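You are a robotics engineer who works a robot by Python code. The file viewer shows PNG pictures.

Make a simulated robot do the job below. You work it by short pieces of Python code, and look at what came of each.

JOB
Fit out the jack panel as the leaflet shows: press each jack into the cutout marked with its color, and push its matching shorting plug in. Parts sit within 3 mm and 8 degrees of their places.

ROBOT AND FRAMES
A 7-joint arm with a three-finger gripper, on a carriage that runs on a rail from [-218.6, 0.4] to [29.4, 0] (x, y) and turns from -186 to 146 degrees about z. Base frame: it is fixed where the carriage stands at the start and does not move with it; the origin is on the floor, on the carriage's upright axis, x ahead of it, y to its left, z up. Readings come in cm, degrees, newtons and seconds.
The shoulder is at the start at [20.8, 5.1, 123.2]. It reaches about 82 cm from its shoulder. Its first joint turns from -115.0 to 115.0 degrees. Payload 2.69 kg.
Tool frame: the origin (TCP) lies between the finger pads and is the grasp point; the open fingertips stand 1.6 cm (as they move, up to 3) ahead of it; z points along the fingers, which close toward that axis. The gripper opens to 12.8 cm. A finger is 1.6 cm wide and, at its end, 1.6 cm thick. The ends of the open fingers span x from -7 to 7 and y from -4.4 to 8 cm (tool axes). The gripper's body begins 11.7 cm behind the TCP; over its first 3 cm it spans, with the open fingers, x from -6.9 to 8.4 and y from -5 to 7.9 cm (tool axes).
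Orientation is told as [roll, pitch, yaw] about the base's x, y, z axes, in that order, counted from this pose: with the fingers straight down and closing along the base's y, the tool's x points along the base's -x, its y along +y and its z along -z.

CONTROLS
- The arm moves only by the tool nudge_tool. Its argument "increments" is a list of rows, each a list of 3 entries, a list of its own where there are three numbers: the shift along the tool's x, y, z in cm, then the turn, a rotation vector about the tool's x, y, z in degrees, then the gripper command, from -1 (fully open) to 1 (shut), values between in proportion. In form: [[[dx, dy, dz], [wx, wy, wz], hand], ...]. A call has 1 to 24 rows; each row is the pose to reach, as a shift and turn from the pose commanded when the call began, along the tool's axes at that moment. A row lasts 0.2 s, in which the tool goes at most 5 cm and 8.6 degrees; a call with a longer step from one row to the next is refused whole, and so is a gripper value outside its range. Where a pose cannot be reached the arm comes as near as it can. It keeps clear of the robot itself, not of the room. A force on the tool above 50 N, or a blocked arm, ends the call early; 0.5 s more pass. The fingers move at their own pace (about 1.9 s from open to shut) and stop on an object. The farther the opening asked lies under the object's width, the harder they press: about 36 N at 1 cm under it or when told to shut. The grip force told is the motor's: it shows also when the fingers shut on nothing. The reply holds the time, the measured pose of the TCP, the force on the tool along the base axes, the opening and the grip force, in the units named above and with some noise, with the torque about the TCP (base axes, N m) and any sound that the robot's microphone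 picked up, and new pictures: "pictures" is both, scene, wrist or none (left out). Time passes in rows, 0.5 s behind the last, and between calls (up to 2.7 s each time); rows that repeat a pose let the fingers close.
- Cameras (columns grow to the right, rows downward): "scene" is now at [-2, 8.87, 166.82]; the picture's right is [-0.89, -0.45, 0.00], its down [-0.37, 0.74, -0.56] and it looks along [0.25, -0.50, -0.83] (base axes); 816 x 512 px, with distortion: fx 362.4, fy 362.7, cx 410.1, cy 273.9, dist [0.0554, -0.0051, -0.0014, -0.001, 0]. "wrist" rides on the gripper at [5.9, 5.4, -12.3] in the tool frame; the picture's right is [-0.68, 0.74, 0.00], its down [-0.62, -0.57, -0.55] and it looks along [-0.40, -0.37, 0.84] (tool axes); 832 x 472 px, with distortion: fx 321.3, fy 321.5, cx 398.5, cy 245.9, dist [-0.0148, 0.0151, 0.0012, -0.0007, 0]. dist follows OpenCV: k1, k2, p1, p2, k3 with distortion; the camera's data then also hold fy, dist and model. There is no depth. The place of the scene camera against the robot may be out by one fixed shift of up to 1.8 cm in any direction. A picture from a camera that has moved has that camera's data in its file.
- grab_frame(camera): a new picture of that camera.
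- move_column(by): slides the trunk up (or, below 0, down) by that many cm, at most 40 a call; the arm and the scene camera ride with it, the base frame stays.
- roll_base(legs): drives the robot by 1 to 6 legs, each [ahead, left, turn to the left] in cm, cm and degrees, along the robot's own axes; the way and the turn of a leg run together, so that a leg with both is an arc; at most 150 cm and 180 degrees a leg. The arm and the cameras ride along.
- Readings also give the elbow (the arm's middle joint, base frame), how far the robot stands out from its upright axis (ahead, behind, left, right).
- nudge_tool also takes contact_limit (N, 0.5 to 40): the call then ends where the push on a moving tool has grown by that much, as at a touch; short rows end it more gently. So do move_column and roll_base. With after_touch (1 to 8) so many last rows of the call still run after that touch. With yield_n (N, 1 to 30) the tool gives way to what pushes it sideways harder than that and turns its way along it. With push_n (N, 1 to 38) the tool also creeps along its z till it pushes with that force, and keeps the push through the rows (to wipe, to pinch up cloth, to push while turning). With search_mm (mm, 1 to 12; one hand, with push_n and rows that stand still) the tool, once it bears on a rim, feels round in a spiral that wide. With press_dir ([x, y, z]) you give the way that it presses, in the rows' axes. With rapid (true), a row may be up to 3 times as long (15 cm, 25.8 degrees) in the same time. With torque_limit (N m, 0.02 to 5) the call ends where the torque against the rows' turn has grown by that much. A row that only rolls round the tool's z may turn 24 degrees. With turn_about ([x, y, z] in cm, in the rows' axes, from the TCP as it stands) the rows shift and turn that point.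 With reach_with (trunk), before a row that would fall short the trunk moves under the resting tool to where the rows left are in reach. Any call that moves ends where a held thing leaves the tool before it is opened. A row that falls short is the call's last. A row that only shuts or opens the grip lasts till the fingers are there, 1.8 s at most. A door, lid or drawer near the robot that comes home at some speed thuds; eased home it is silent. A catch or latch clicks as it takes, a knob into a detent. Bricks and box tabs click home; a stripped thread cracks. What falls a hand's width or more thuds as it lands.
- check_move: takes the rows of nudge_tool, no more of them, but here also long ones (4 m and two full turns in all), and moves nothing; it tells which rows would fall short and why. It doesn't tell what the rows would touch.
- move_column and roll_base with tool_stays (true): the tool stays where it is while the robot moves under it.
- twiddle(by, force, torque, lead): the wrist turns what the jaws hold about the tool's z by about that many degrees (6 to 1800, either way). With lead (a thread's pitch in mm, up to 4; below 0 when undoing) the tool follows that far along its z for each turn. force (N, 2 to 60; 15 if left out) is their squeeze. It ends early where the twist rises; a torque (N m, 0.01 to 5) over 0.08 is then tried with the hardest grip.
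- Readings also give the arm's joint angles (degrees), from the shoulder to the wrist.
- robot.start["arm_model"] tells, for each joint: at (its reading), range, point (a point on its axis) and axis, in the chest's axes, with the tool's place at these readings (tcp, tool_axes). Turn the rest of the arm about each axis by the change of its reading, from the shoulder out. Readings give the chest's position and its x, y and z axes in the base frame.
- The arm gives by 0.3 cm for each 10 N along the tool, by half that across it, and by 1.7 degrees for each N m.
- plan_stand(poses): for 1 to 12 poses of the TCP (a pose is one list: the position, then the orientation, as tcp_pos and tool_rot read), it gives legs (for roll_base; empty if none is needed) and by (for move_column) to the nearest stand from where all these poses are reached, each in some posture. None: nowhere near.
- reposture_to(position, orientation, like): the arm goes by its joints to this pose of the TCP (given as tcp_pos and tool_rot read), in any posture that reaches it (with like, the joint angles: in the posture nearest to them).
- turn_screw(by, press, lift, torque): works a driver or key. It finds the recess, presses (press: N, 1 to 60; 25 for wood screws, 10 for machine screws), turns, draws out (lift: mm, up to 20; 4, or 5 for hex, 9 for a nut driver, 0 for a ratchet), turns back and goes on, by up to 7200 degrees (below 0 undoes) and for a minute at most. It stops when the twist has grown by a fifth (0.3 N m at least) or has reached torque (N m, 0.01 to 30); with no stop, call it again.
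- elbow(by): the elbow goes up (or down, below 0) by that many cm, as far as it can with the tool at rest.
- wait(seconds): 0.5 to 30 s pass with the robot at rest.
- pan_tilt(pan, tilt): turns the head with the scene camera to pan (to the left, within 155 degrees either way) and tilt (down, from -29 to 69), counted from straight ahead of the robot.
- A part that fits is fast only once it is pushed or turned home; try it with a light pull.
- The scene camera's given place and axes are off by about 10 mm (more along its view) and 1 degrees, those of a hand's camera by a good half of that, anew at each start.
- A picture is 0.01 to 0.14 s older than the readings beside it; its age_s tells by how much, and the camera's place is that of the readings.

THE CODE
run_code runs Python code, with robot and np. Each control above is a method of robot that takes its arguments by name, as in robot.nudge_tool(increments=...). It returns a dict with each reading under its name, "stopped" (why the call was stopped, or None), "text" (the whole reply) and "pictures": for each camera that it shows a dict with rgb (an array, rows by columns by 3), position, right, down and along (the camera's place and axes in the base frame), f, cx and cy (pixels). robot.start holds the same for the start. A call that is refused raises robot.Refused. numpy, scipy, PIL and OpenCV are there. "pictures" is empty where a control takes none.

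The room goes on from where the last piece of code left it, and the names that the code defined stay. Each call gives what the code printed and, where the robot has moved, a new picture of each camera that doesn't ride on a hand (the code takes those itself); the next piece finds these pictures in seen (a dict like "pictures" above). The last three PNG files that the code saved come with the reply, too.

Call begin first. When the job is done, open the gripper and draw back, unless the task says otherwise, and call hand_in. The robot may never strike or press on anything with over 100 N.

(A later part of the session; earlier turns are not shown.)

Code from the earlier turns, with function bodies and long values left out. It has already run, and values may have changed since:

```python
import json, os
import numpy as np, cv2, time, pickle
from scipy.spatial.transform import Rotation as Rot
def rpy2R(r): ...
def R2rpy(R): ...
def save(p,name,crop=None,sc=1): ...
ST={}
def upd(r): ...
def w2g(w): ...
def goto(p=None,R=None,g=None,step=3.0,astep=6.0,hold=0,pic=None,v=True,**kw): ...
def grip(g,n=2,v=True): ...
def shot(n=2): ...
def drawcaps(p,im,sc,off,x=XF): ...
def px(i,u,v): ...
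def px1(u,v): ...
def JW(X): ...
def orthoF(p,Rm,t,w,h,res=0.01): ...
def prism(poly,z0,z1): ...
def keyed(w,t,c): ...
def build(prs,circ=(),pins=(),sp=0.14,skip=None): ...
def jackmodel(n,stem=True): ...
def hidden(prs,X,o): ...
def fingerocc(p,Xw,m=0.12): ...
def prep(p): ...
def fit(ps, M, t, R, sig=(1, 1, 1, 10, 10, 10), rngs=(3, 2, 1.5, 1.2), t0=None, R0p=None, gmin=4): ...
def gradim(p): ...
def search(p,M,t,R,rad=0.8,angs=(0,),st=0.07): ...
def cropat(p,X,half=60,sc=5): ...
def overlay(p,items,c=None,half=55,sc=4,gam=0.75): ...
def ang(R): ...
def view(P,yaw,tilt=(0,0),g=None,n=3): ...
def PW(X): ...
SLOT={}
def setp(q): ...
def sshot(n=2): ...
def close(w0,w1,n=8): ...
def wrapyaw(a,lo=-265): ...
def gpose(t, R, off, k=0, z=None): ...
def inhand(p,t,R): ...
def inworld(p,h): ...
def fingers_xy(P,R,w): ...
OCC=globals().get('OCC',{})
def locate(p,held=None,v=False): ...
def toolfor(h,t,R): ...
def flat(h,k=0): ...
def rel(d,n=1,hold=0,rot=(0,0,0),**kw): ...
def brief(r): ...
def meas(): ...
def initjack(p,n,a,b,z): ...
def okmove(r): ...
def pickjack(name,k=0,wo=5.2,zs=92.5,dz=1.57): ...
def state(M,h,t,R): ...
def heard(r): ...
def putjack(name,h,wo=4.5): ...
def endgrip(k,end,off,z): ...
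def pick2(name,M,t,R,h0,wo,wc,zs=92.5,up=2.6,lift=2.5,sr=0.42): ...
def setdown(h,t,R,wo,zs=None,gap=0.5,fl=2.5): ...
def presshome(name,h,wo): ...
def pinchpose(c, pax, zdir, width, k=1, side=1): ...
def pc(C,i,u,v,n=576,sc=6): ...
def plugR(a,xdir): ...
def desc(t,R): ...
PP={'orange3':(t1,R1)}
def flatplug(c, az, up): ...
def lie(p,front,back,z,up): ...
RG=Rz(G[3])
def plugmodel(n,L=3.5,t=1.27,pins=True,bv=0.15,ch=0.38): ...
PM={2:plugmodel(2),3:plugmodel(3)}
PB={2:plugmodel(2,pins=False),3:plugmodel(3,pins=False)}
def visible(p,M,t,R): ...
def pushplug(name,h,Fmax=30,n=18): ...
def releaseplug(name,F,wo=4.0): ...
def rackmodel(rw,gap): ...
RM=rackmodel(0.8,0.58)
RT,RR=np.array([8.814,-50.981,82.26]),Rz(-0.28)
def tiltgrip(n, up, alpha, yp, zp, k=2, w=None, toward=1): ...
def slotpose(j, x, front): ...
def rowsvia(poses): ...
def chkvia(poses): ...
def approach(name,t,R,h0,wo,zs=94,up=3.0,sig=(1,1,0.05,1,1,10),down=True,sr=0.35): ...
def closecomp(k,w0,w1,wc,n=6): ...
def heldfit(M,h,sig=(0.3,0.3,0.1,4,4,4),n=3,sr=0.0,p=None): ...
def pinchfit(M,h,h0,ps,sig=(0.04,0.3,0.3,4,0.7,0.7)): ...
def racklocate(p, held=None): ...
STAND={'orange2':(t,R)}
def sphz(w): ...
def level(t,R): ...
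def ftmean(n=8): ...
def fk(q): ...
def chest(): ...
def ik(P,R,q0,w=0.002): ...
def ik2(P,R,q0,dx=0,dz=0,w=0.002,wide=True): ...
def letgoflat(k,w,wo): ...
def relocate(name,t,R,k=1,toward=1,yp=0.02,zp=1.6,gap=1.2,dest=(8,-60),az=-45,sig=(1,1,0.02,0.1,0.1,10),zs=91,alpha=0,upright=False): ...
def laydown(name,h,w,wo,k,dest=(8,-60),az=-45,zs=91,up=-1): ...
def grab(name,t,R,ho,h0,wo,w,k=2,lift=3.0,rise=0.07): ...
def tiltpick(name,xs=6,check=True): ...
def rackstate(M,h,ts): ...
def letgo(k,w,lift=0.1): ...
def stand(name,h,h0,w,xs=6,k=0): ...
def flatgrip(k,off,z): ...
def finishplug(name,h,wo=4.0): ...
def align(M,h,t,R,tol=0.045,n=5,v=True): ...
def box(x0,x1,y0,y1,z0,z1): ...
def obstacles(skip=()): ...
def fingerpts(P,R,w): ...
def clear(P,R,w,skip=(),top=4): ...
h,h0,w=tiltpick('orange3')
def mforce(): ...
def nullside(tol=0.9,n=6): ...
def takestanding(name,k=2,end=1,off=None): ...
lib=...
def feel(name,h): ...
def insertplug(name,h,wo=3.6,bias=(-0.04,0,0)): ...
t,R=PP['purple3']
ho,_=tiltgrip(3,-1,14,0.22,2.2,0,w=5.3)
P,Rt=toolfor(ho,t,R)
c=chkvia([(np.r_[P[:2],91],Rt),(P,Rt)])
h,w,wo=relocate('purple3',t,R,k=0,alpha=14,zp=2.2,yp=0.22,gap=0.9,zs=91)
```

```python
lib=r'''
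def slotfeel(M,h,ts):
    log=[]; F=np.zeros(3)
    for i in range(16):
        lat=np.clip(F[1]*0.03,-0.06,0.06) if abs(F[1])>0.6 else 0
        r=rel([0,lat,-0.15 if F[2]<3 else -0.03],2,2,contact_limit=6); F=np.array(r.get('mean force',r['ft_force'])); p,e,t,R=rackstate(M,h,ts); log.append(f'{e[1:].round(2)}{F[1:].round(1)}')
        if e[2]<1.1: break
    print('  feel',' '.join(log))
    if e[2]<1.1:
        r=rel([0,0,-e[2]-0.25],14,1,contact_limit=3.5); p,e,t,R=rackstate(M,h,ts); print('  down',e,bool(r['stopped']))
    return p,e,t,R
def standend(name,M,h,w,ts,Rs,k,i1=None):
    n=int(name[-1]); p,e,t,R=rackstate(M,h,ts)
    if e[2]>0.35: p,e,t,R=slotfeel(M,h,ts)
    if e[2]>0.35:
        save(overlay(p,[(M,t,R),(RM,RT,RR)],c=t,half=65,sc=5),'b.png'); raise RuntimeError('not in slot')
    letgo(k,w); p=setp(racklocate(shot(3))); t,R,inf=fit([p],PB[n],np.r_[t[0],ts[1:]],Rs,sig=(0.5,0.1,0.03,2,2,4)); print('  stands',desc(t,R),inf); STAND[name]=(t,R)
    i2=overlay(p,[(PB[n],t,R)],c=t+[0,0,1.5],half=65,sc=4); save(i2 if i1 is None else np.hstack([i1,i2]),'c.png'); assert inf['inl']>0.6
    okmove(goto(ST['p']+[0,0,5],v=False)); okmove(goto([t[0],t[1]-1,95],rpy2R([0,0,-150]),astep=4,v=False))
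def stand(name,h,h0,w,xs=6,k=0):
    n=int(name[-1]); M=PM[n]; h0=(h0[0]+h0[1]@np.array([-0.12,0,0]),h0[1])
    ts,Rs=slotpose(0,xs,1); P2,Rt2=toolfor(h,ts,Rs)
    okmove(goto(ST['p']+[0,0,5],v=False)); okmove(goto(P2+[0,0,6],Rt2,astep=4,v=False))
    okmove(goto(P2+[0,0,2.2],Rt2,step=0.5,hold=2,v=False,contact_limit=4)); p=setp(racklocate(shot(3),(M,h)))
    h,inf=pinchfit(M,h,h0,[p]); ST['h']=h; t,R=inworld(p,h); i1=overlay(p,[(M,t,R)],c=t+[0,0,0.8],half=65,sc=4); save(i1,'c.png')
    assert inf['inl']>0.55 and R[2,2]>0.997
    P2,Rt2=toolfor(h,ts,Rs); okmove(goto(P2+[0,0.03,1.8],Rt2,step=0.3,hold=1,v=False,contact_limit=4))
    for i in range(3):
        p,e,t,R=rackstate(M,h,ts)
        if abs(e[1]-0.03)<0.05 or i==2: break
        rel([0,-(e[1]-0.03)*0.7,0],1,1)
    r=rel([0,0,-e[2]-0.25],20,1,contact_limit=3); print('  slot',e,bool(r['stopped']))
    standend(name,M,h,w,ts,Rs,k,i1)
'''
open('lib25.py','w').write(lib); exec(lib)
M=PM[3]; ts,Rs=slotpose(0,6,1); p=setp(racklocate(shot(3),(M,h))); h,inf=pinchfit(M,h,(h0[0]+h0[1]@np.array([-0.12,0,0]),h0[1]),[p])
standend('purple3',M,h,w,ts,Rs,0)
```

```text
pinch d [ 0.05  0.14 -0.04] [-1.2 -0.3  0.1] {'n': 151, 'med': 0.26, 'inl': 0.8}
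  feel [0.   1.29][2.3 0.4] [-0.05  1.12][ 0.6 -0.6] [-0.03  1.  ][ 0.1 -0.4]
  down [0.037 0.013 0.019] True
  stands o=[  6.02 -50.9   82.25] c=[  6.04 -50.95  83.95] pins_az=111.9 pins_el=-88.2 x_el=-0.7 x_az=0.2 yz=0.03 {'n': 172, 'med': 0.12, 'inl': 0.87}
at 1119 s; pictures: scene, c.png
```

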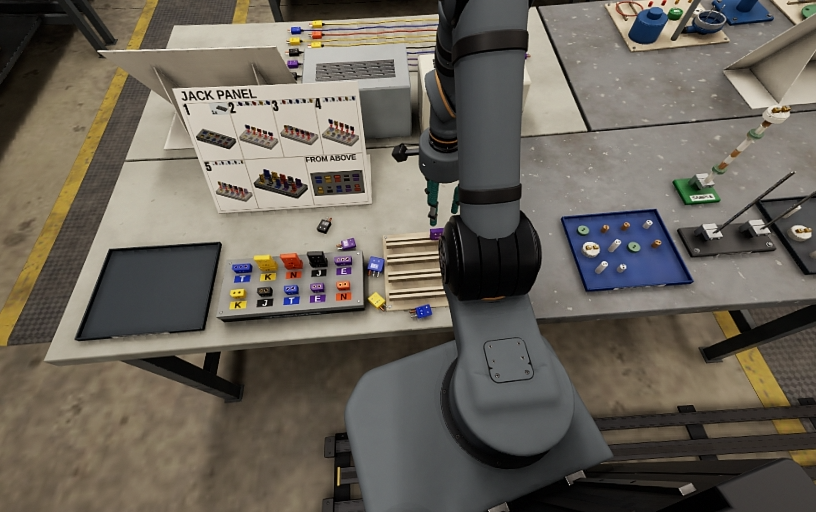

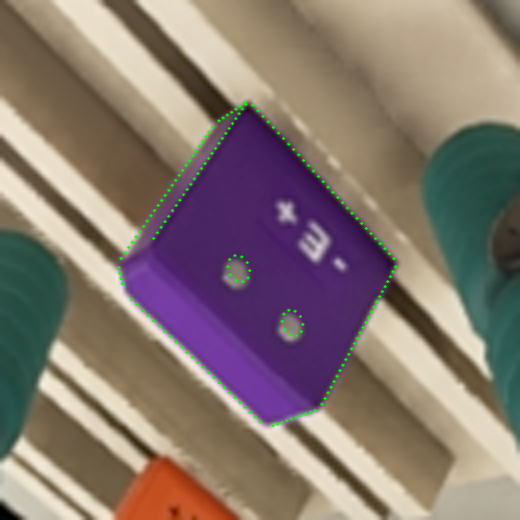

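```python
h=takestanding('purple3'); assert abs(h[0][2]-3.85)<0.2 and np.linalg.norm(h[0][:2]-[0.3,-0.27])<0.2
insertplug('purple3',h)
```

```text
purple3 [  6.006 -51.027  82.267] -0.3 {'n': 146, 'med': 0.11, 'inl': 0.95}
  off [ 0.127  0.003 -0.082]
  side [[0.1, 0.1, -0.1]]
  closed 2.0 32.7
  side [[0.3, 0.1, 0.2]]
  lift False [0.7, -0.3, 0.8]
  inhand [ 0.365 -0.189  3.826] [  -0.188    0.08  -118.312] {'n': 65, 'med': 0.24, 'inl': 0.8} free dz -0.05 2.0
   [('j_purple3', 0.79), ('p_black3', 0.8)]
  refit [-0.021 -0.034 -0.001] -120.0 {'n': 64, 'med': 0.1, 'inl': 0.92}
  aligned [-0.009 -0.038  0.018 -0.276  0.144  0.165] 77
  feel [-0.04  0.02  1.22][ 1. -0.  0.] [-0.04  0.02  1.1 ][ 0. -1.  2.] [-0.03  0.02  0.97][-0. -1.  3.] [-0.03  0.02  0.7 ][ 0. -0.  2.]
  push 0.56/5N 0.38/10N 0.05/8N*snap -0.05/13N -0.03/18N -0.03/25N [-0.83 -0.64 24.68]
  plug [0.025 0.028 0.144] 0.0 {'n': 148, 'med': 0.15, 'inl': 0.9} ['heard: snap']
at 1157 s; pictures: scene, a.png, b.png
```

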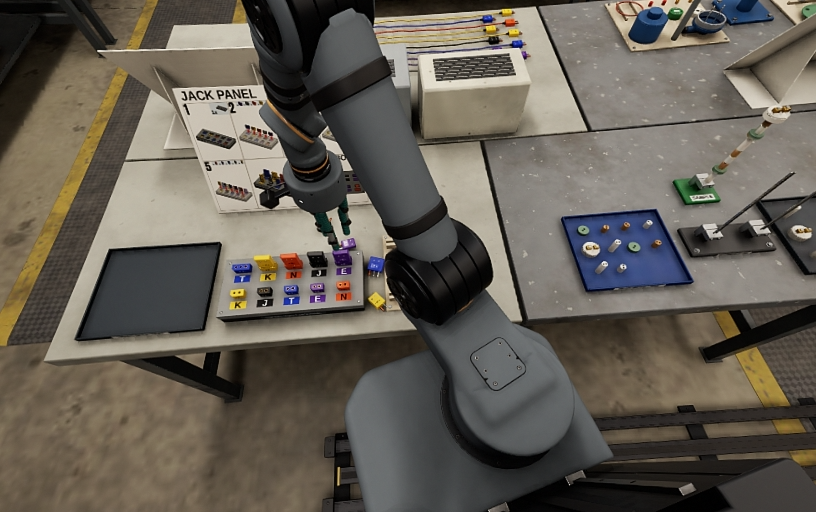

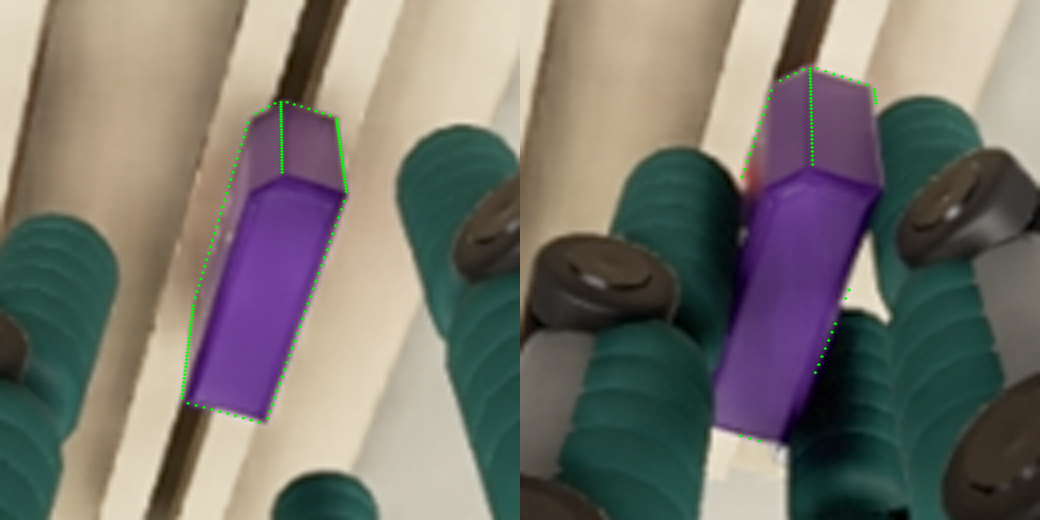

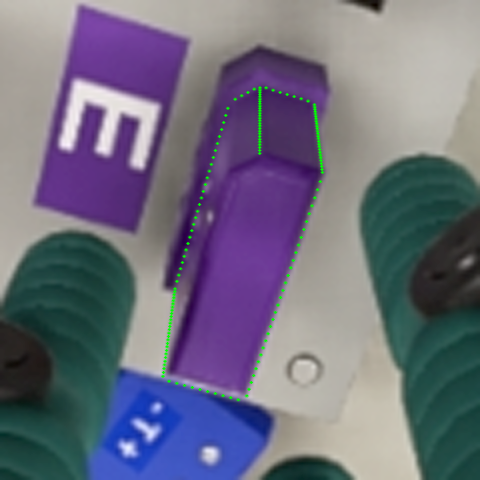

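```python
t,R=PP['blue3']; top=t+R@np.array([0,-0.635,1.75]); print(top)
Rt=rpy2R([0,0,-47]); okmove(goto([top[0],top[1],94],Rt,g=w2g(6),v=False)); okmove(goto([top[0],top[1],90],Rt,hold=2,v=False)); p=sshot(3)
t,R,inf=fit([p],PM[3],t,R,sig=(1,1,0.03,0.5,0.5,10)); print(desc(t,R),inf); top=t+R@np.array([0,-0.635,1.75])
grip(w2g(0.5),2,v=False); P=top+[0,0,2.75+0.6]; print(clear(P-[0,0,0.6],Rt,0.5,('blue3',)))
okmove(goto(P,Rt,step=0.5,hold=1,contact_limit=3,v=False)); r=rel([0,0,-1.0],10,1,contact_limit=2.5); print(brief(r))
def dragrows(d,n):
    dt=ST['R'].T@np.array([d[0],d[1],0.]); return [[(dt*i/n).tolist(),[0,0,0],ST['g']] for i in range(1,n+1)]
r=upd(robot.nudge_tool(increments=dragrows([0.45,-3.5],14),push_n=4)); print(brief(r)); p=sshot(2)
save(cropat(p,top+[0.45,-3.5,0],90,4)[0],'a.png')
```

```text
[ 22.19  -45.206  81.385]
o=[ 22.74 -43.67  80.48] c=[ 22.23 -45.27  80.74] pins_az=72.5 pins_el=-8.6 x_el=-1.2 x_az=162.6 yz=-0.99 {'n': 177, 'med': 0.43, 'inl': 0.68}
[('plate', 0.89), ('panel', 1.09), ('rail', 1.09), ('table', 1.48)]
t=1166.8 p=[22.31, -45.37, 84.45] rot=[0.4, -0.1, -47.0] F=[-0.2, -0.3, 0.8] T=[0.0, 0.01, -0.03] w=0.46 gf=0.2 | stops so far: 2, the hardest at 58 N | stopped in row 5: the force on the tool changed by as much as was asked
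t=1170.2 p=[22.78, -48.82, 83.95] rot=[0.4, 0.0, -47.0] F=[-0.4, 1.6, 3.8] T=[0.08, 0.03, -0.03] w=0.3 gf=1.8 | stops so far: 2, the hardest at 58 N
at 1170 s; pictures: scene, a.png
```

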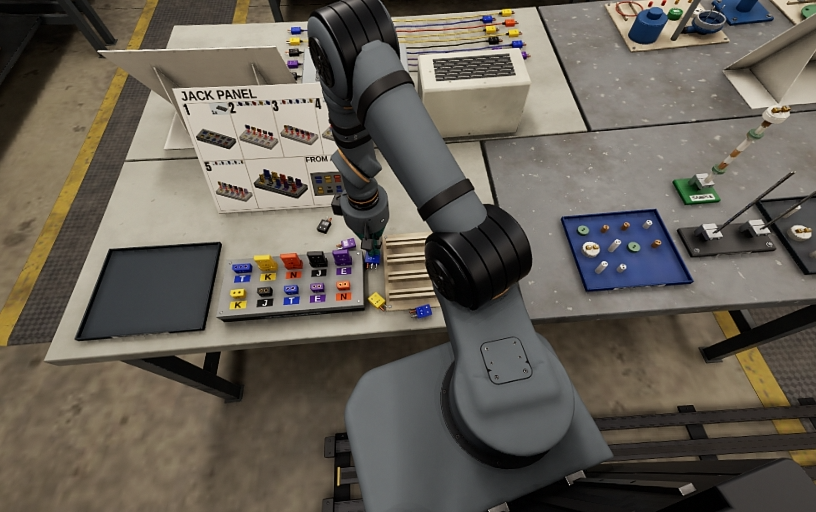

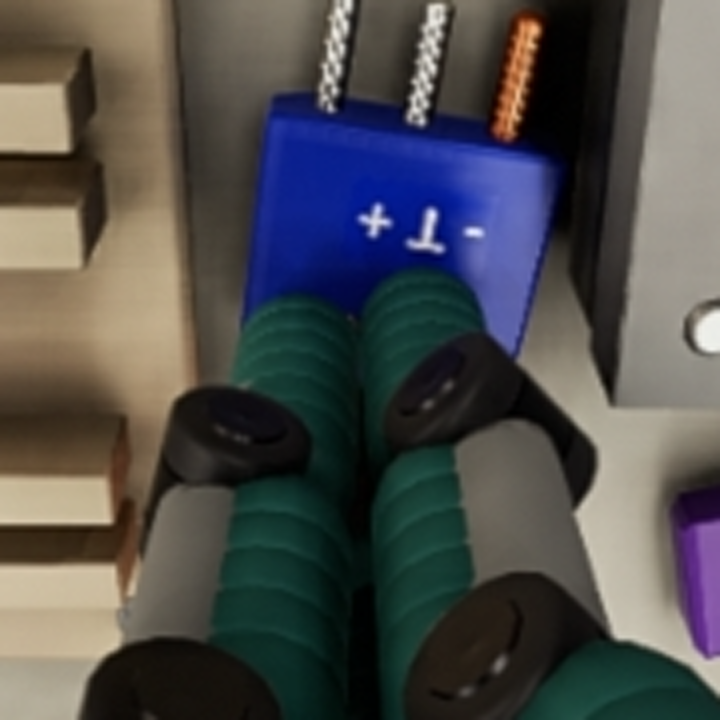

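```python
def refind(name,c,az,yaw=-47,rad=1.2,z=89.5):
    M=PM[int(name[-1])]; p=view([c[0],c[1],z],yaw,g=w2g(6)); setp(p); t,R=flatplug([c[0],c[1],80.62],az,-1)
    t,R,_=search(p,M,t,R,rad=rad,angs=range(-21,22,3),st=0.1); t,R,inf=fit([p],M,t,R,sig=(1,1,0.02,0.2,0.2,10)); print(desc(t,R),inf); PP[name]=(t,R)
    save(overlay(p,[(M,t,R)],c=t+R[:,2],half=70,sc=4),'a.png'); assert inf['inl']>0.6; return t,R
def drag(name,d,n,zp=1.6,F=4):
    t,R=PP[name]; top=t+R@np.array([0,-0.635,zp]); Rt=ST['R']; Rt=rpy2R([0,0,R2rpy(Rt)[2]]); grip(w2g(0.5),2,v=False); P=top+[0,0,2.75+0.5]; c=clear(P-[0,0,0.5],Rt,0.5,(name,)); print(c); assert c[0][1]>0.2
    okmove(goto(P+[0,0,2],Rt,step=1,v=False)); okmove(goto(P,Rt,step=0.5,hold=1,contact_limit=3,v=False)); r=rel([0,0,-1.0],10,1,contact_limit=2.5)
    r=upd(robot.nudge_tool(increments=dragrows(d,n),push_n=F)); print(brief(r)); okmove(rel([0,0,3],4,0))
okmove(rel([0,0,3],4,0)); t,R=refind('blue3',[22.7,-47.8],76)
drag('blue3',[0.3,-5],20,zp=1.4); c=t+1.75*R[:,2]; t,R=refind('blue3',c[:2]+[0.3,-4.4],76)
```

```text
o=[ 23.27 -45.79  80.61] c=[ 23.01 -47.47  80.61] pins_az=81.2 pins_el=0.1 x_el=-0.0 x_az=171.2 yz=-1.00 {'n': 208, 'med': 0.37, 'inl': 0.73}
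[('panel', 0.39), ('plate', 1.17), ('table', 1.35), ('rail', 1.64)]
t=1182.6 p=[23.39, -51.96, 83.88] rot=[0.2, 0.1, -46.9] F=[-0.2, 1.1, 2.1] T=[0.04, -0.03, 0.0] w=0.29 gf=0.0 | stops so far: 2, the hardest at 58 N
o=[ 23.66 -50.09  80.62] c=[ 23.35 -51.76  80.61] pins_az=79.4 pins_el=0.1 x_el=-0.0 x_az=169.4 yz=-1.00 {'n': 233, 'med': 0.36, 'inl': 0.76}
at 1185 s; pictures: scene, a.png
```

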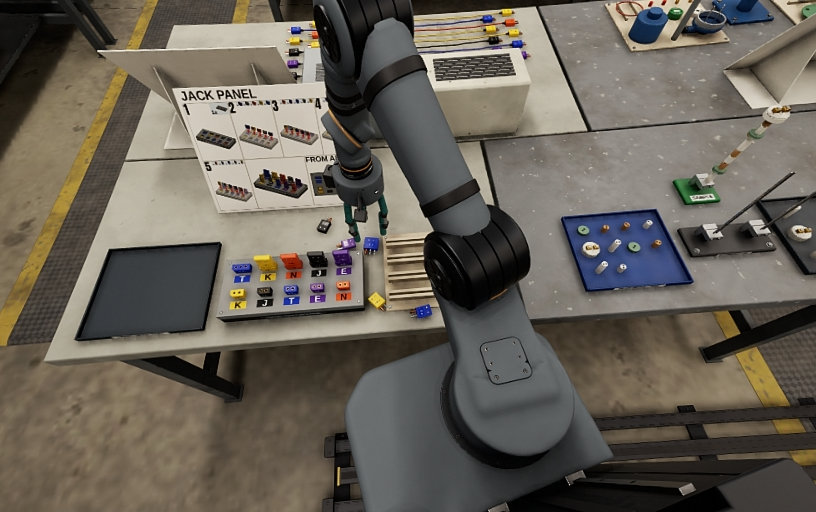

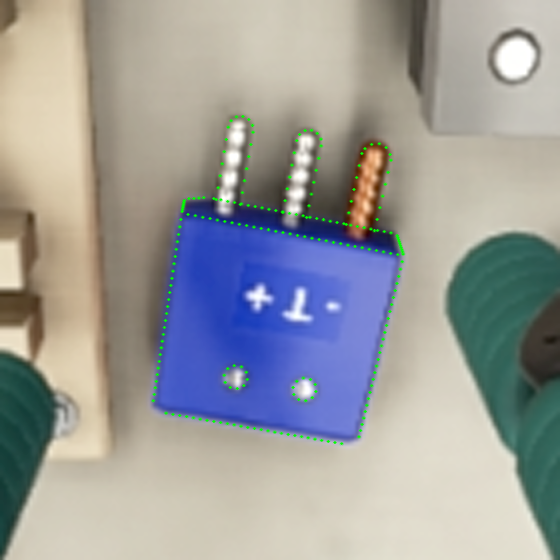

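```python
drag('blue3',[0,-5.5],20,zp=1.4); c=t+1.75*R[:,2]; t,R=refind('blue3',c[:2]+[0,-4.8],79)
ho,_=tiltgrip(3,-1,0,0.05,1.6,0,w=5.5); P,Rt=toolfor(ho,t,R); c=clear(P,Rt,5.5,('blue3',)); print(c); assert all(d>0.3 for o,d in c if o!='table')
h,w,wo=relocate('blue3',t,R,k=0,yp=0.05,gap=1.1,zs=90); laydown('blue3',h,w,wo,0,zs=89)
```

```text
[('table', 1.36), ('plate', 1.54), ('rail', 1.94), ('bolt', 1.95)]
t=1195.0 p=[23.48, -56.92, 84.08] rot=[0.3, 0.0, -47.0] F=[0.8, 2.3, 6.1] T=[0.02, 0.0, -0.01] w=0.39 gf=0.0 | stops so far: 2, the hardest at 58 N
o=[ 23.62 -55.32  80.61] c=[ 23.3  -56.99  80.61] pins_az=79.2 pins_el=0.1 x_el=-0.0 x_az=169.2 yz=-1.00 {'n': 228, 'med': 0.33, 'inl': 0.76}
[('table', 0.25), ('plate', 1.58), ('purple2', 1.89), ('bolt', 1.95)]
blue3 o=[ 23.65 -55.33  80.6 ] c=[ 23.35 -57.    80.6 ] pins_az=79.8 pins_el=0.1 x_el=0.0 x_az=169.8 yz=-1.00 {'n': 213, 'med': 0.28, 'inl': 0.76}
  free off [ 0.022 -0.102 -0.139] o=[ 23.62 -55.32  80.58] c=[ 23.33 -56.99  80.58] pins_az=80.0 pins_el=0.1 x_el=0.1 x_az=170.0 yz=-1.00 {'n': 182, 'med': 0.42, 'inl': 0.67}
  closed 4.26 36.0 [0.06, 0.08, -0.17]
  pinch d [-0.08  0.2   0.2 ] [-0.8 -1.1 -0.5] {'n': 175, 'med': 0.22, 'inl': 0.82}
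   o=[ 23.61 -55.3   83.59] c=[ 23.31 -56.97  83.56] pins_az=79.8 pins_el=1.0 x_el=0.5 x_az=169.8 yz=-1.00 4.26
  laid True o=[  9.23 -61.26  80.42] c=[  8.03 -60.06  80.43] pins_az=-45.0 pins_el=-0.2 x_el=-0.3 x_az=45.0 yz=-1.00
  open 5.5 [-0.09, -0.02, -0.07]
   o=[  9.29 -61.34  80.62] c=[  8.07 -60.15  80.62] pins_az=-44.4 pins_el=0.0 x_el=0.0 x_az=45.6 yz=-1.00 {'n': 229, 'med': 0.39, 'inl': 0.79}
at 1231 s; pictures: scene, a.png, b.png, c.png
```

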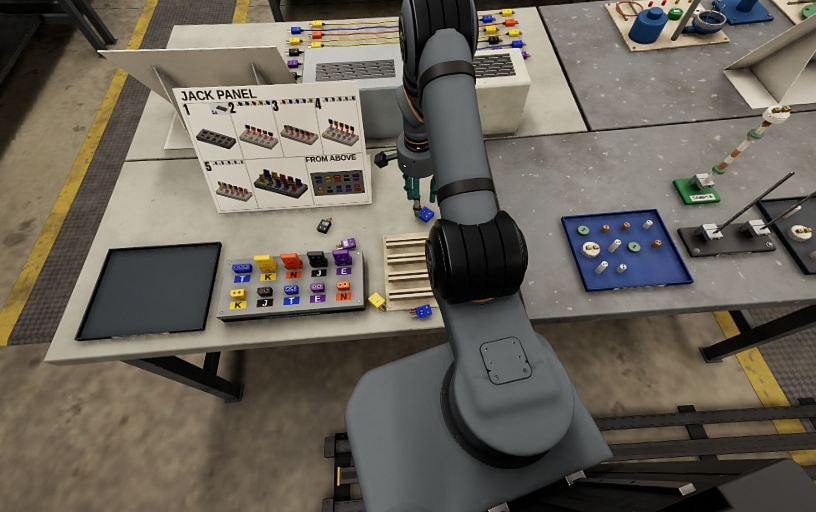

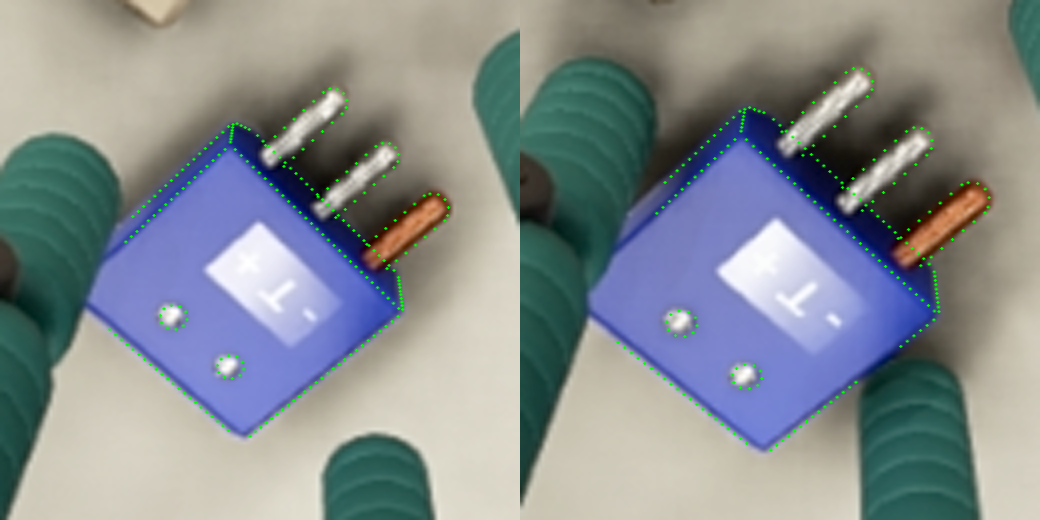

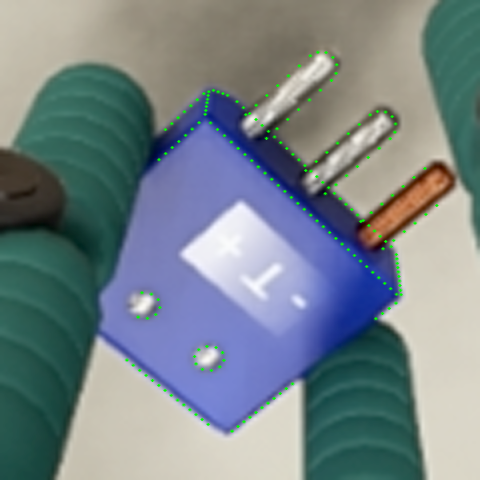

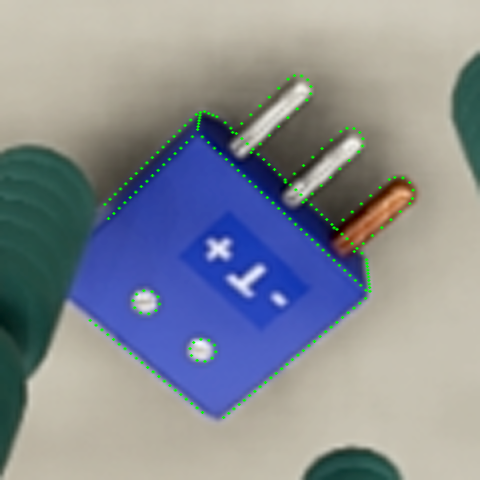

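```python
h,h0,w=tiltpick('blue3'); stand('blue3',h,h0,w); os.remove('a.png'); os.remove('b.png')
```

```text
(10, 'every row is in reach')
blue3 o=[  9.42 -61.36  80.62] c=[  8.22 -60.16  80.62] pins_az=-45.0 pins_el=0.0 x_el=0.0 x_az=45.0 yz=-1.00 {'n': 143, 'med': 0.19, 'inl': 0.92}
  touched off [ 0.007 -0.069 -0.149] o=[  9.41 -61.46  80.59] c=[  8.2  -60.27  80.59] pins_az=-44.7 pins_el=0.0 x_el=0.0 x_az=45.3 yz=-1.00 {'n': 186, 'med': 0.21, 'inl': 0.91}
[79.5, -65.4, 80.2, 104.9, 118.9, 68.9, -113.2]
  closed 4.24 35.3 [-0.06, 0.04, -0.13]
  pinch d [-0.11  0.13 -0.14] [-1.  -0.3 -0.4] {'n': 148, 'med': 0.19, 'inl': 0.98}
   o=[  9.35 -61.48  83.45] c=[  8.14 -60.29  83.43] pins_az=-44.6 pins_el=0.9 x_el=0.3 x_az=45.4 yz=-1.00 4.24
  pinch d [ 0.01  0.19 -0.16] [-1.4 -0.2  0. ] {'n': 155, 'med': 0.23, 'inl': 0.94}
  slot [-0.08   0.016  1.817] True
  stands o=[  5.95 -50.84  82.24] c=[  5.96 -50.92  83.93] pins_az=104.7 pins_el=-87.4 x_el=-0.7 x_az=-1.1 yz=0.04 {'n': 164, 'med': 0.14, 'inl': 0.91}
at 1278 s; pictures: scene, c.png
```

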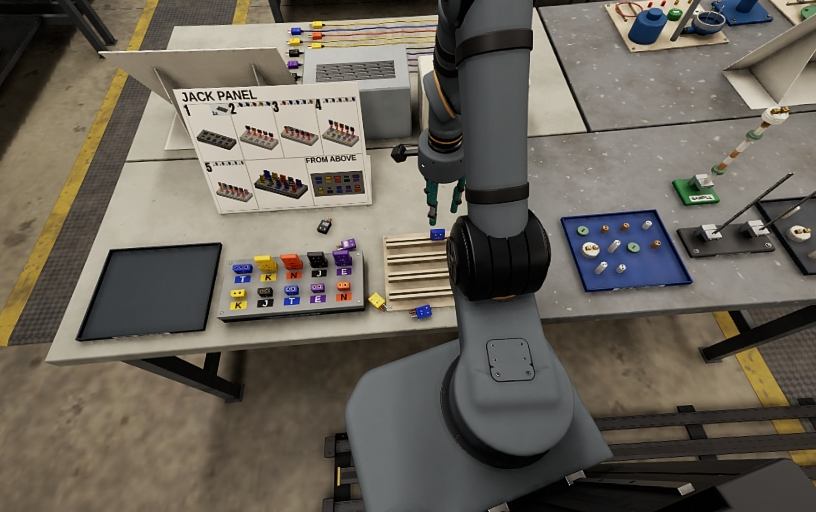

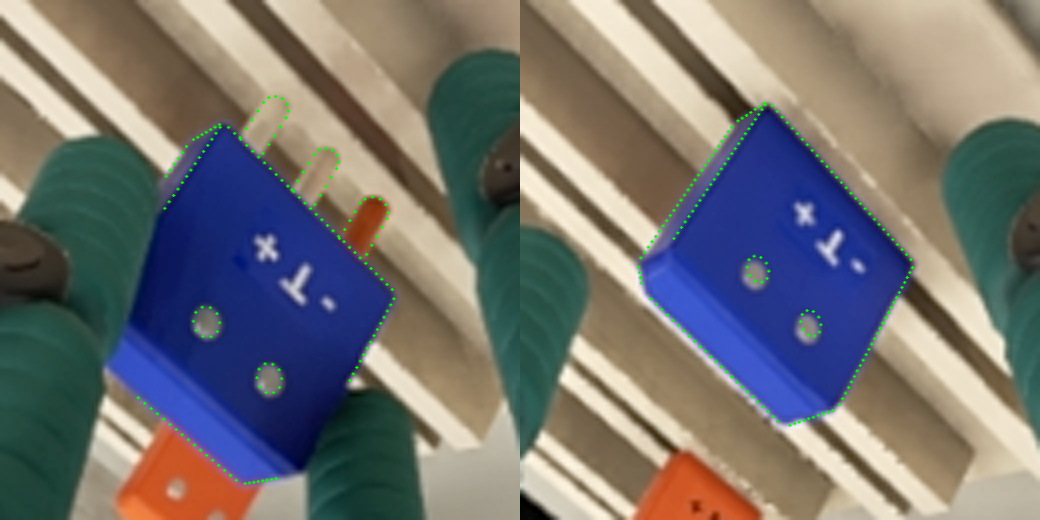

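```python
h=takestanding('blue3'); assert abs(h[0][2]-3.85)<0.2 and np.linalg.norm(h[0][:2]-[0.3,-0.27])<0.2
P,Rt=toolfor(h,SLOT['blue3']+[0,0,1.0],RG); c=chkvia([(np.r_[P[:2],96],Rt),(P,Rt)]); print(c); assert 'every row' in c[1]
insertplug('blue3',h)
```

```text
blue3 [  5.908 -51.161  82.264] -1.4 {'n': 151, 'med': 0.15, 'inl': 0.92}
  off [-0.208 -0.192  0.105]
  side [[1.2, -1.2, 0.3], [1.5, -1.9, 0.5], [0.8, 1.4, -0.2], [-0.2, 0.8, -0.0]]
  closed 1.99 32.8
  side [[0.2, 0.1, 0.0]]
  lift True [1.1, 0.4, -0.1]
Traceback (most recent call last):
  File "code97", line 1, in <module>
    h=takestanding('blue3'); assert abs(h[0][2]-3.85)<0.2 and np.linalg.norm(h[0][:2]-[0.3,-0.27])<0.2
RuntimeError: binds
at 1292 s; pictures: scene, a.png
```

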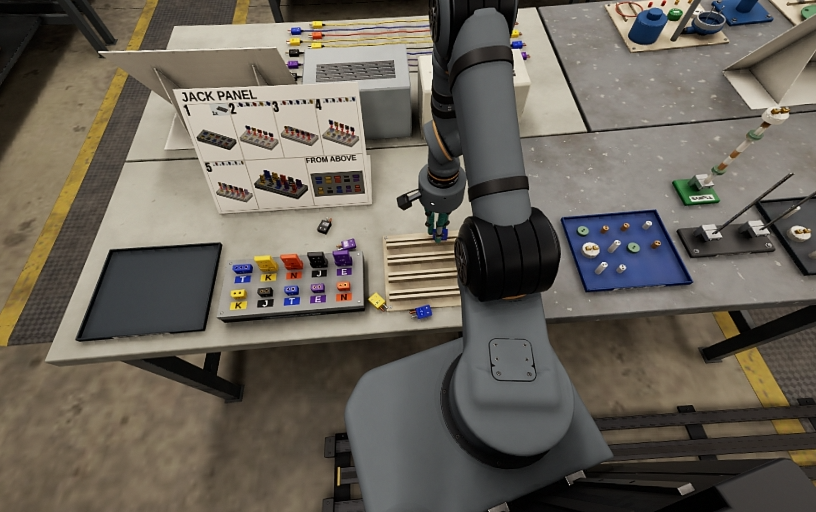

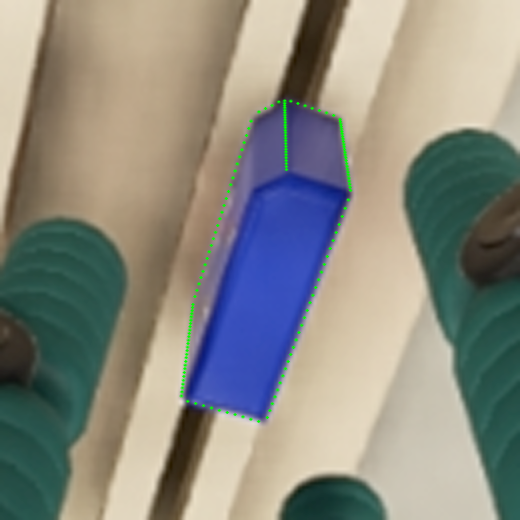

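```python
h=ST['h']; M=PB[3]; ts,Rs=slotpose(0,6,1); print(brief(ST['r']))
for i in range(10):
    p,e,t,R=rackstate(M,h,ts); F,T=ftmean(2); print(e.round(2),R2rpy(ST['R']).round(1),F.round(1),T.round(2))
    if e[2]>1.6: break
    lat=np.clip(F[:2]*0.015*(np.abs(F[:2])>0.7),-0.06,0.06)
    r=rel([lat[0],lat[1],0.2 if F[2]>-4 else 0],2,1,contact_limit=7)
    if r['stopped']: print('   stopped')
t,R,inf=fit([p],M,t,R,sig=(1,1,0.3,1,1,10)); print(inhand(p,t,R)[0],R2rpy(inhand(p,t,R)[1]),inf); save(overlay(p,[(M,t,R)],c=t+[0,0,2],half=65,sc=5),'a.png')
```

```text
t=1292.4 p=[6.14, -51.46, 86.1] rot=[0.2, 0.2, -119.9] F=[1.1, 0.4, -0.1] T=[0.02, -0.07, 0.19] w=1.99 gf=32.9 | stops so far: 2, the hardest at 58 N | stopped in row 3: the force on the tool changed by as much as was asked
[ 0.13 -0.01  0.04] [   0.2    0.2 -119.9] [0.8 0.  0.5] [ 0.   -0.03  0.18]
[ 0.13 -0.01  0.04] [   0.3    0.1 -119.9] [-0.4 -1.4 -5.2] [-0.06 -0.02  0.19]
[ 0.12 -0.01  0.11] [   0.2    0.2 -119.9] [-0.2  0.2 -5.2] [ 0.   -0.02  0.22]
[ 0.17 -0.01  0.17] [   0.2    0.2 -119.9] [ 0.1  0.5 -3.9] [ 0.03 -0.02  0.19]
[ 0.13 -0.01  0.22] [   0.1    0.2 -119.9] [ 2.8  0.9 -5. ] [-0.01 -0.16  0.23]
[ 0.07 -0.01  0.26] [  -0.1    0.1 -119.9] [ 0.1  0.7 -5. ] [ 0.02 -0.04  0.27]
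[ 0.1  -0.01  0.31] [  -0.1    0.1 -119.9] [ 0.2  1.  -4. ] [-0.01 -0.04  0.25]
[ 0.08 -0.01  0.36] [  -0.1    0.1 -119.9] [ 0.   0.7 -7.4] [-0.   -0.04  0.25]
[ 0.09 -0.13  0.45] [  -0.1    0.1 -119.9] [ 0.2  0.9 -5.5] [ 0.01 -0.04  0.24]
[ 0.09 -0.01  0.5 ] [   0.     0.  -119.9] [-0.7 -1.6 -2.3] [-0.08  0.02  0.28]
[ 0.187 -0.125  3.971] [   0.787   -0.087 -122.66 ] {'n': 42, 'med': 0.29, 'inl': 0.76}
at 1310 s; pictures: scene, a.png
```

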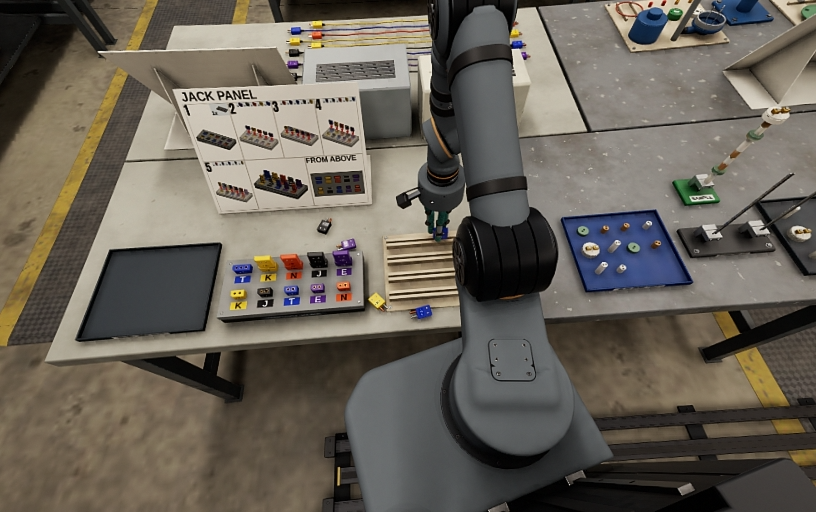

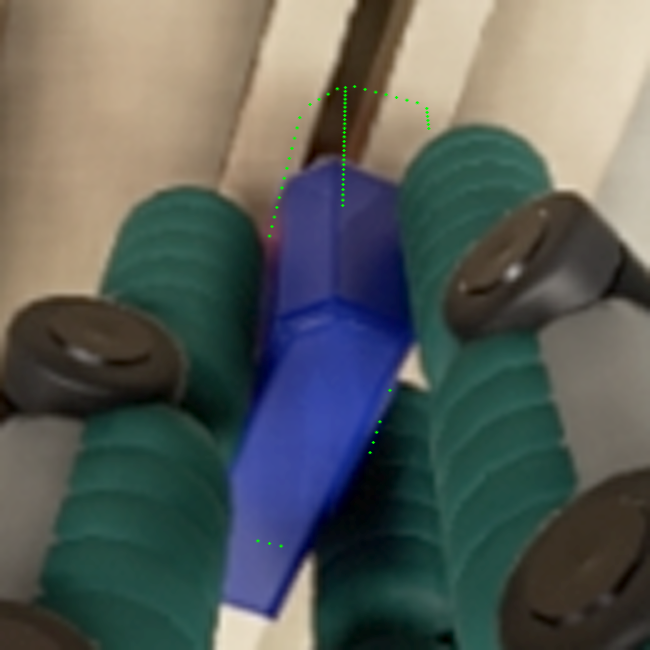

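```python
r=rel([0,0,-0.6],6,1,contact_limit=12); p,e,t,R=rackstate(M,h,ts); print(e,brief(r))
r=close(2.0,4.4,5); print(brief(r)); okmove(rel([0,0,3.3],6,1,contact_limit=3)); p=setp(racklocate(shot(3)))
t,R,_=search(p,M,ts+[-0.7,0,0],Rs,rad=0.9,angs=(-3,0,3)); t,R,inf=fit([p],M,t,R,sig=(1,1,0.02,0.3,0.3,3)); print(desc(t,R),inf); STAND['blue3']=(t,R)
save(overlay(p,[(M,t,R)],c=t+[0,0,2],half=65,sc=4),'a.png')
```

```text
[ 0.086 -0.003  0.515] t=1312.0 p=[6.18, -51.45, 86.54] rot=[-0.1, -0.1, -119.8] F=[0.5, -1.1, 6.2] T=[-0.04, 0.1, 0.27] w=1.96 gf=31.5 | stops so far: 2, the hardest at 58 N
t=1314.2 p=[6.17, -51.5, 86.51] rot=[-0.2, -0.1, -119.8] F=[0.06, -0.15, 0.14] T=[-0.02, 0.02, 0.0] w=4.39 gf=0.0 | stops so far: 2, the hardest at 58 N
o=[  5.42 -50.95  82.26] c=[  5.42 -50.95  83.96] pins_az=-94.5 pins_el=-89.8 x_el=-0.0 x_az=-0.1 yz=-0.00 {'n': 152, 'med': 0.12, 'inl': 0.87}
at 1316 s; pictures: scene, a.png
```

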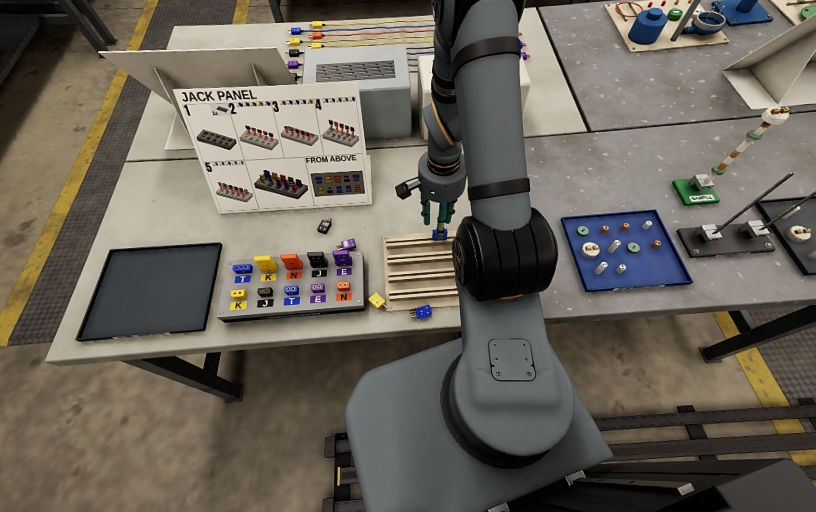

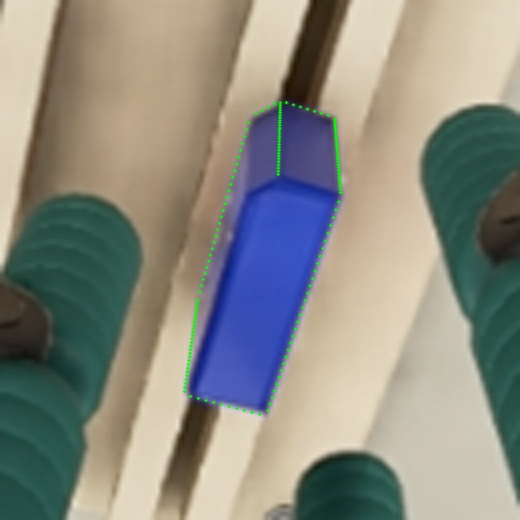

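```python
src=open('lib22.py').read()
src=src.replace("h0=flatgrip(k,0.40 if off is None else off,3.85) if n==3 else endgrip(k,end,0.44 if off is None else off,3.85); wo=4.4 if n==3 else 3.6; wc=1.0 if n==3 else 0.5","h0=endgrip(k,end,(1.0 if n==3 else 0.45) if off is None else off,3.85); wo=3.4; wc=0.5")
src=src.replace("(1.75 if n==3 else 1.3)","1.3").replace("def takestanding(name,k=2","def takestanding(name,k=1").replace("print('  closed',r['grip_width'],r['grip_force'])","print('  closed',r['grip_width'],r['grip_force'],r['ft_torque'])")
open('lib26.py','w').write(src); exec(src)
okmove(goto(np.r_[ST['p'][:2],94],v=False)); okmove(goto(None,rpy2R([0,0,-40]),v=False))
h=takestanding('blue3')
```

```text
blue3 [  5.44  -50.943  82.267] -1.1 {'n': 115, 'med': 0.23, 'inl': 0.8}
  off [ 0.039 -0.09   0.081]
  side [[0.4, -0.0, -0.4]]
  closed 1.68 35.8 [0.0, -0.01, -0.01]
  side [[-0.1, 0.2, 0.1]]
  lift False [-0.2, 0.0, -1.1]
  inhand [0.757 0.463 3.871] [ 0.219  0.025 28.968] {'n': 63, 'med': 0.13, 'inl': 0.92} free dz -0.30 1.68
at 1337 s; pictures: scene, a.png
```

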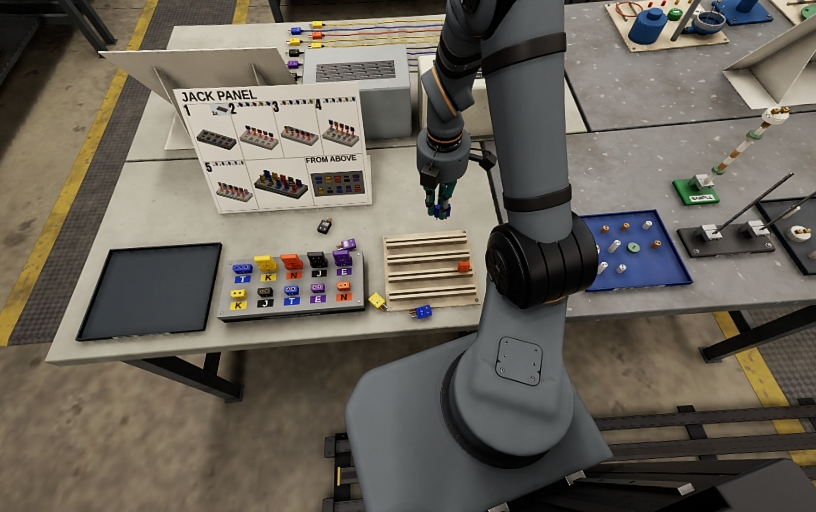

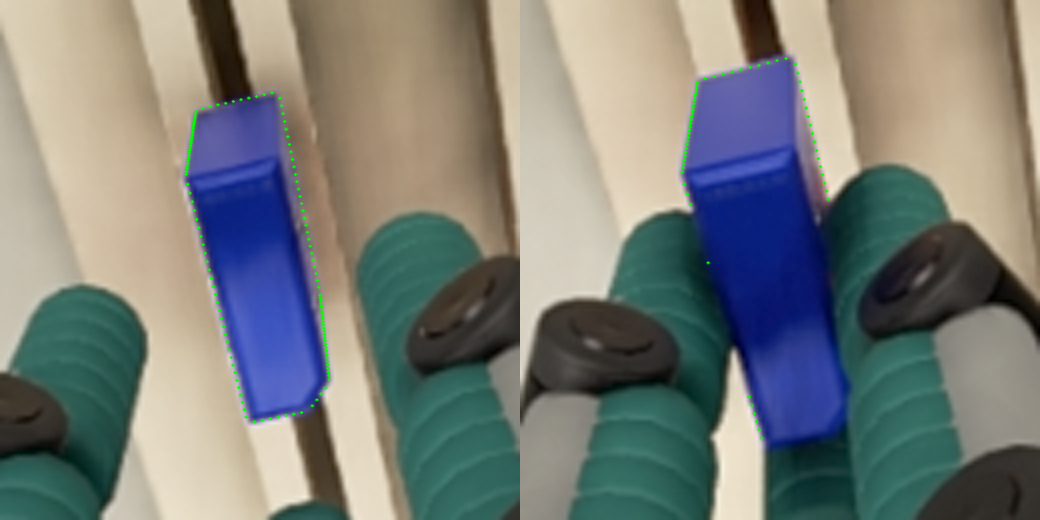

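```python
P,Rt=toolfor(h,SLOT['blue3']+[0,0,1.0],RG); okmove(goto([25,-48,96],v=False)); c=chkvia([(np.r_[P[:2],96],Rt),(P,Rt)]); print(c); assert 'every row' in c[1]
insertplug('blue3',h,wo=3.0,bias=(0.04,0,0))
```

```text
(4, 'every row is in reach')
   [('j_blue3', 0.86), ('panel', 2.43)]
  refit [0.143 0.156 0.003] 29.9 {'n': 66, 'med': 0.27, 'inl': 0.97}
  aligned [ 0.039  0.042  0.054 -0.059  0.121  0.038] 70
  feel [0.08 0.01 1.43][ 3. -0.  5.] [0.1  0.02 1.13][ 2. -0.  4.] [0.09 0.01 1.01][ 1. -0.  4.] [0.09 0.01 0.93][ 0. -0.  7.]
  push 0.77/9N 0.42/8N*snap 0.36/13N 0.35/19N 0.34/20N 0.33/24N 0.31/27N 0.31/31N [ 0.51  0.29 31.08]
Traceback (most recent call last):
  File "code101", line 2, in <module>
    insertplug('blue3',h,wo=3.0,bias=(0.04,0,0))
    ~~~~~~~~~~^^^^^^^^^^^^^^^^^^^^^^^^^^^^^^^^^^
AssertionError
at 1360 s; pictures: scene
```

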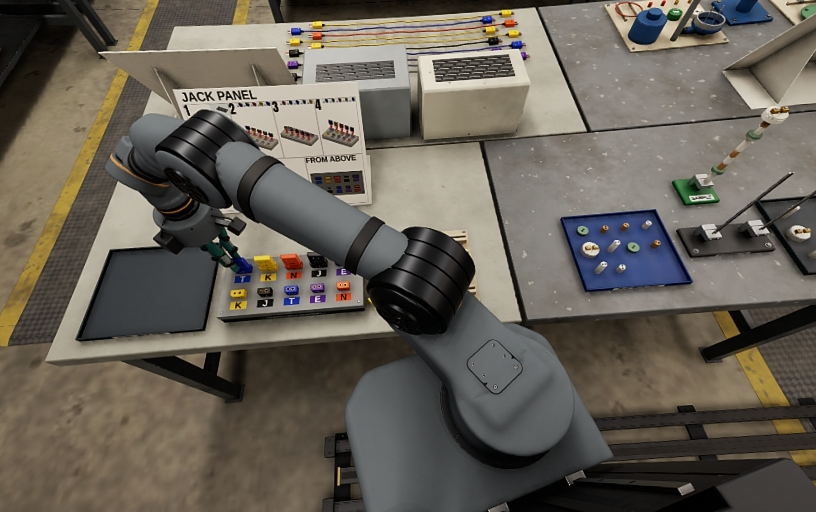

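```python
name='blue3'; seat=SLOT[name]+[0,0,1.55]; print(mforce())
grip(w2g(3.0),2,v=False); okmove(rel([0,0,4],4,1)); OCC['p_'+name]=(PB[3],seat,RG); okmove(goto(np.r_[ST['p'][:2],97],v=False))
def rowview(x,y=-46,z=96.5,tilt=-24):
    p=view([x,y,z],-47,tilt=(tilt,0),g=w2g(11)); return locate(p)
def checkplugs(p,names,half=40,sc=4):
    ims=[]
    for nm in names:
        n=int(nm[-1]); s0=SLOT[nm]+[0,0,1.5]; t,R,inf=fit([p],PB[n],s0,RG,sig=(0.3,0.03,0.3,0.5,3,1)); print(nm,(t-s0).round(2),Rot.from_matrix(R@RG.T).as_rotvec(degrees=True).round(1),inf)
        ims.append(overlay(p,[(PB[n],s0,RG)],c=s0+[0,0,1],half=half,sc=sc))
    return ims
pa=rowview(48); ims=checkplugs(pa,['orange3','yellow3','blue3'])
pb=rowview(34); ims=checkplugs(pb,['purple3','black3'])+ims
save(np.hstack(ims),'a.png'); save(pa,'b.png',crop=(100,0,750,260),sc=2.4)
okmove(goto([28,-48,98],rpy2R([0,0,-47]),v=False))
```

```text
[ 0.97 -0.24 14.22]
orange3 [-0.05 -0.04 -0.03] [-0.2  0.6 -0.4] {'n': 175, 'med': 0.26, 'inl': 0.85}
yellow3 [-0.03 -0.05 -0.01] [-0.4  0.3 -0.4] {'n': 169, 'med': 0.31, 'inl': 0.8}
blue3 [ 0.01 -0.03  0.05] [ 0.2  0.1 -1.3] {'n': 150, 'med': 0.49, 'inl': 0.66}
purple3 [ 0.   -0.02  0.01] [-0.1  0.5  0. ] {'n': 163, 'med': 0.26, 'inl': 0.79}
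black3 [-0.05 -0.04  0.04] [-0.  -1.5 -0.9] {'n': 158, 'med': 0.23, 'inl': 0.88}
at 1371 s; pictures: scene, a.png, b.png
```

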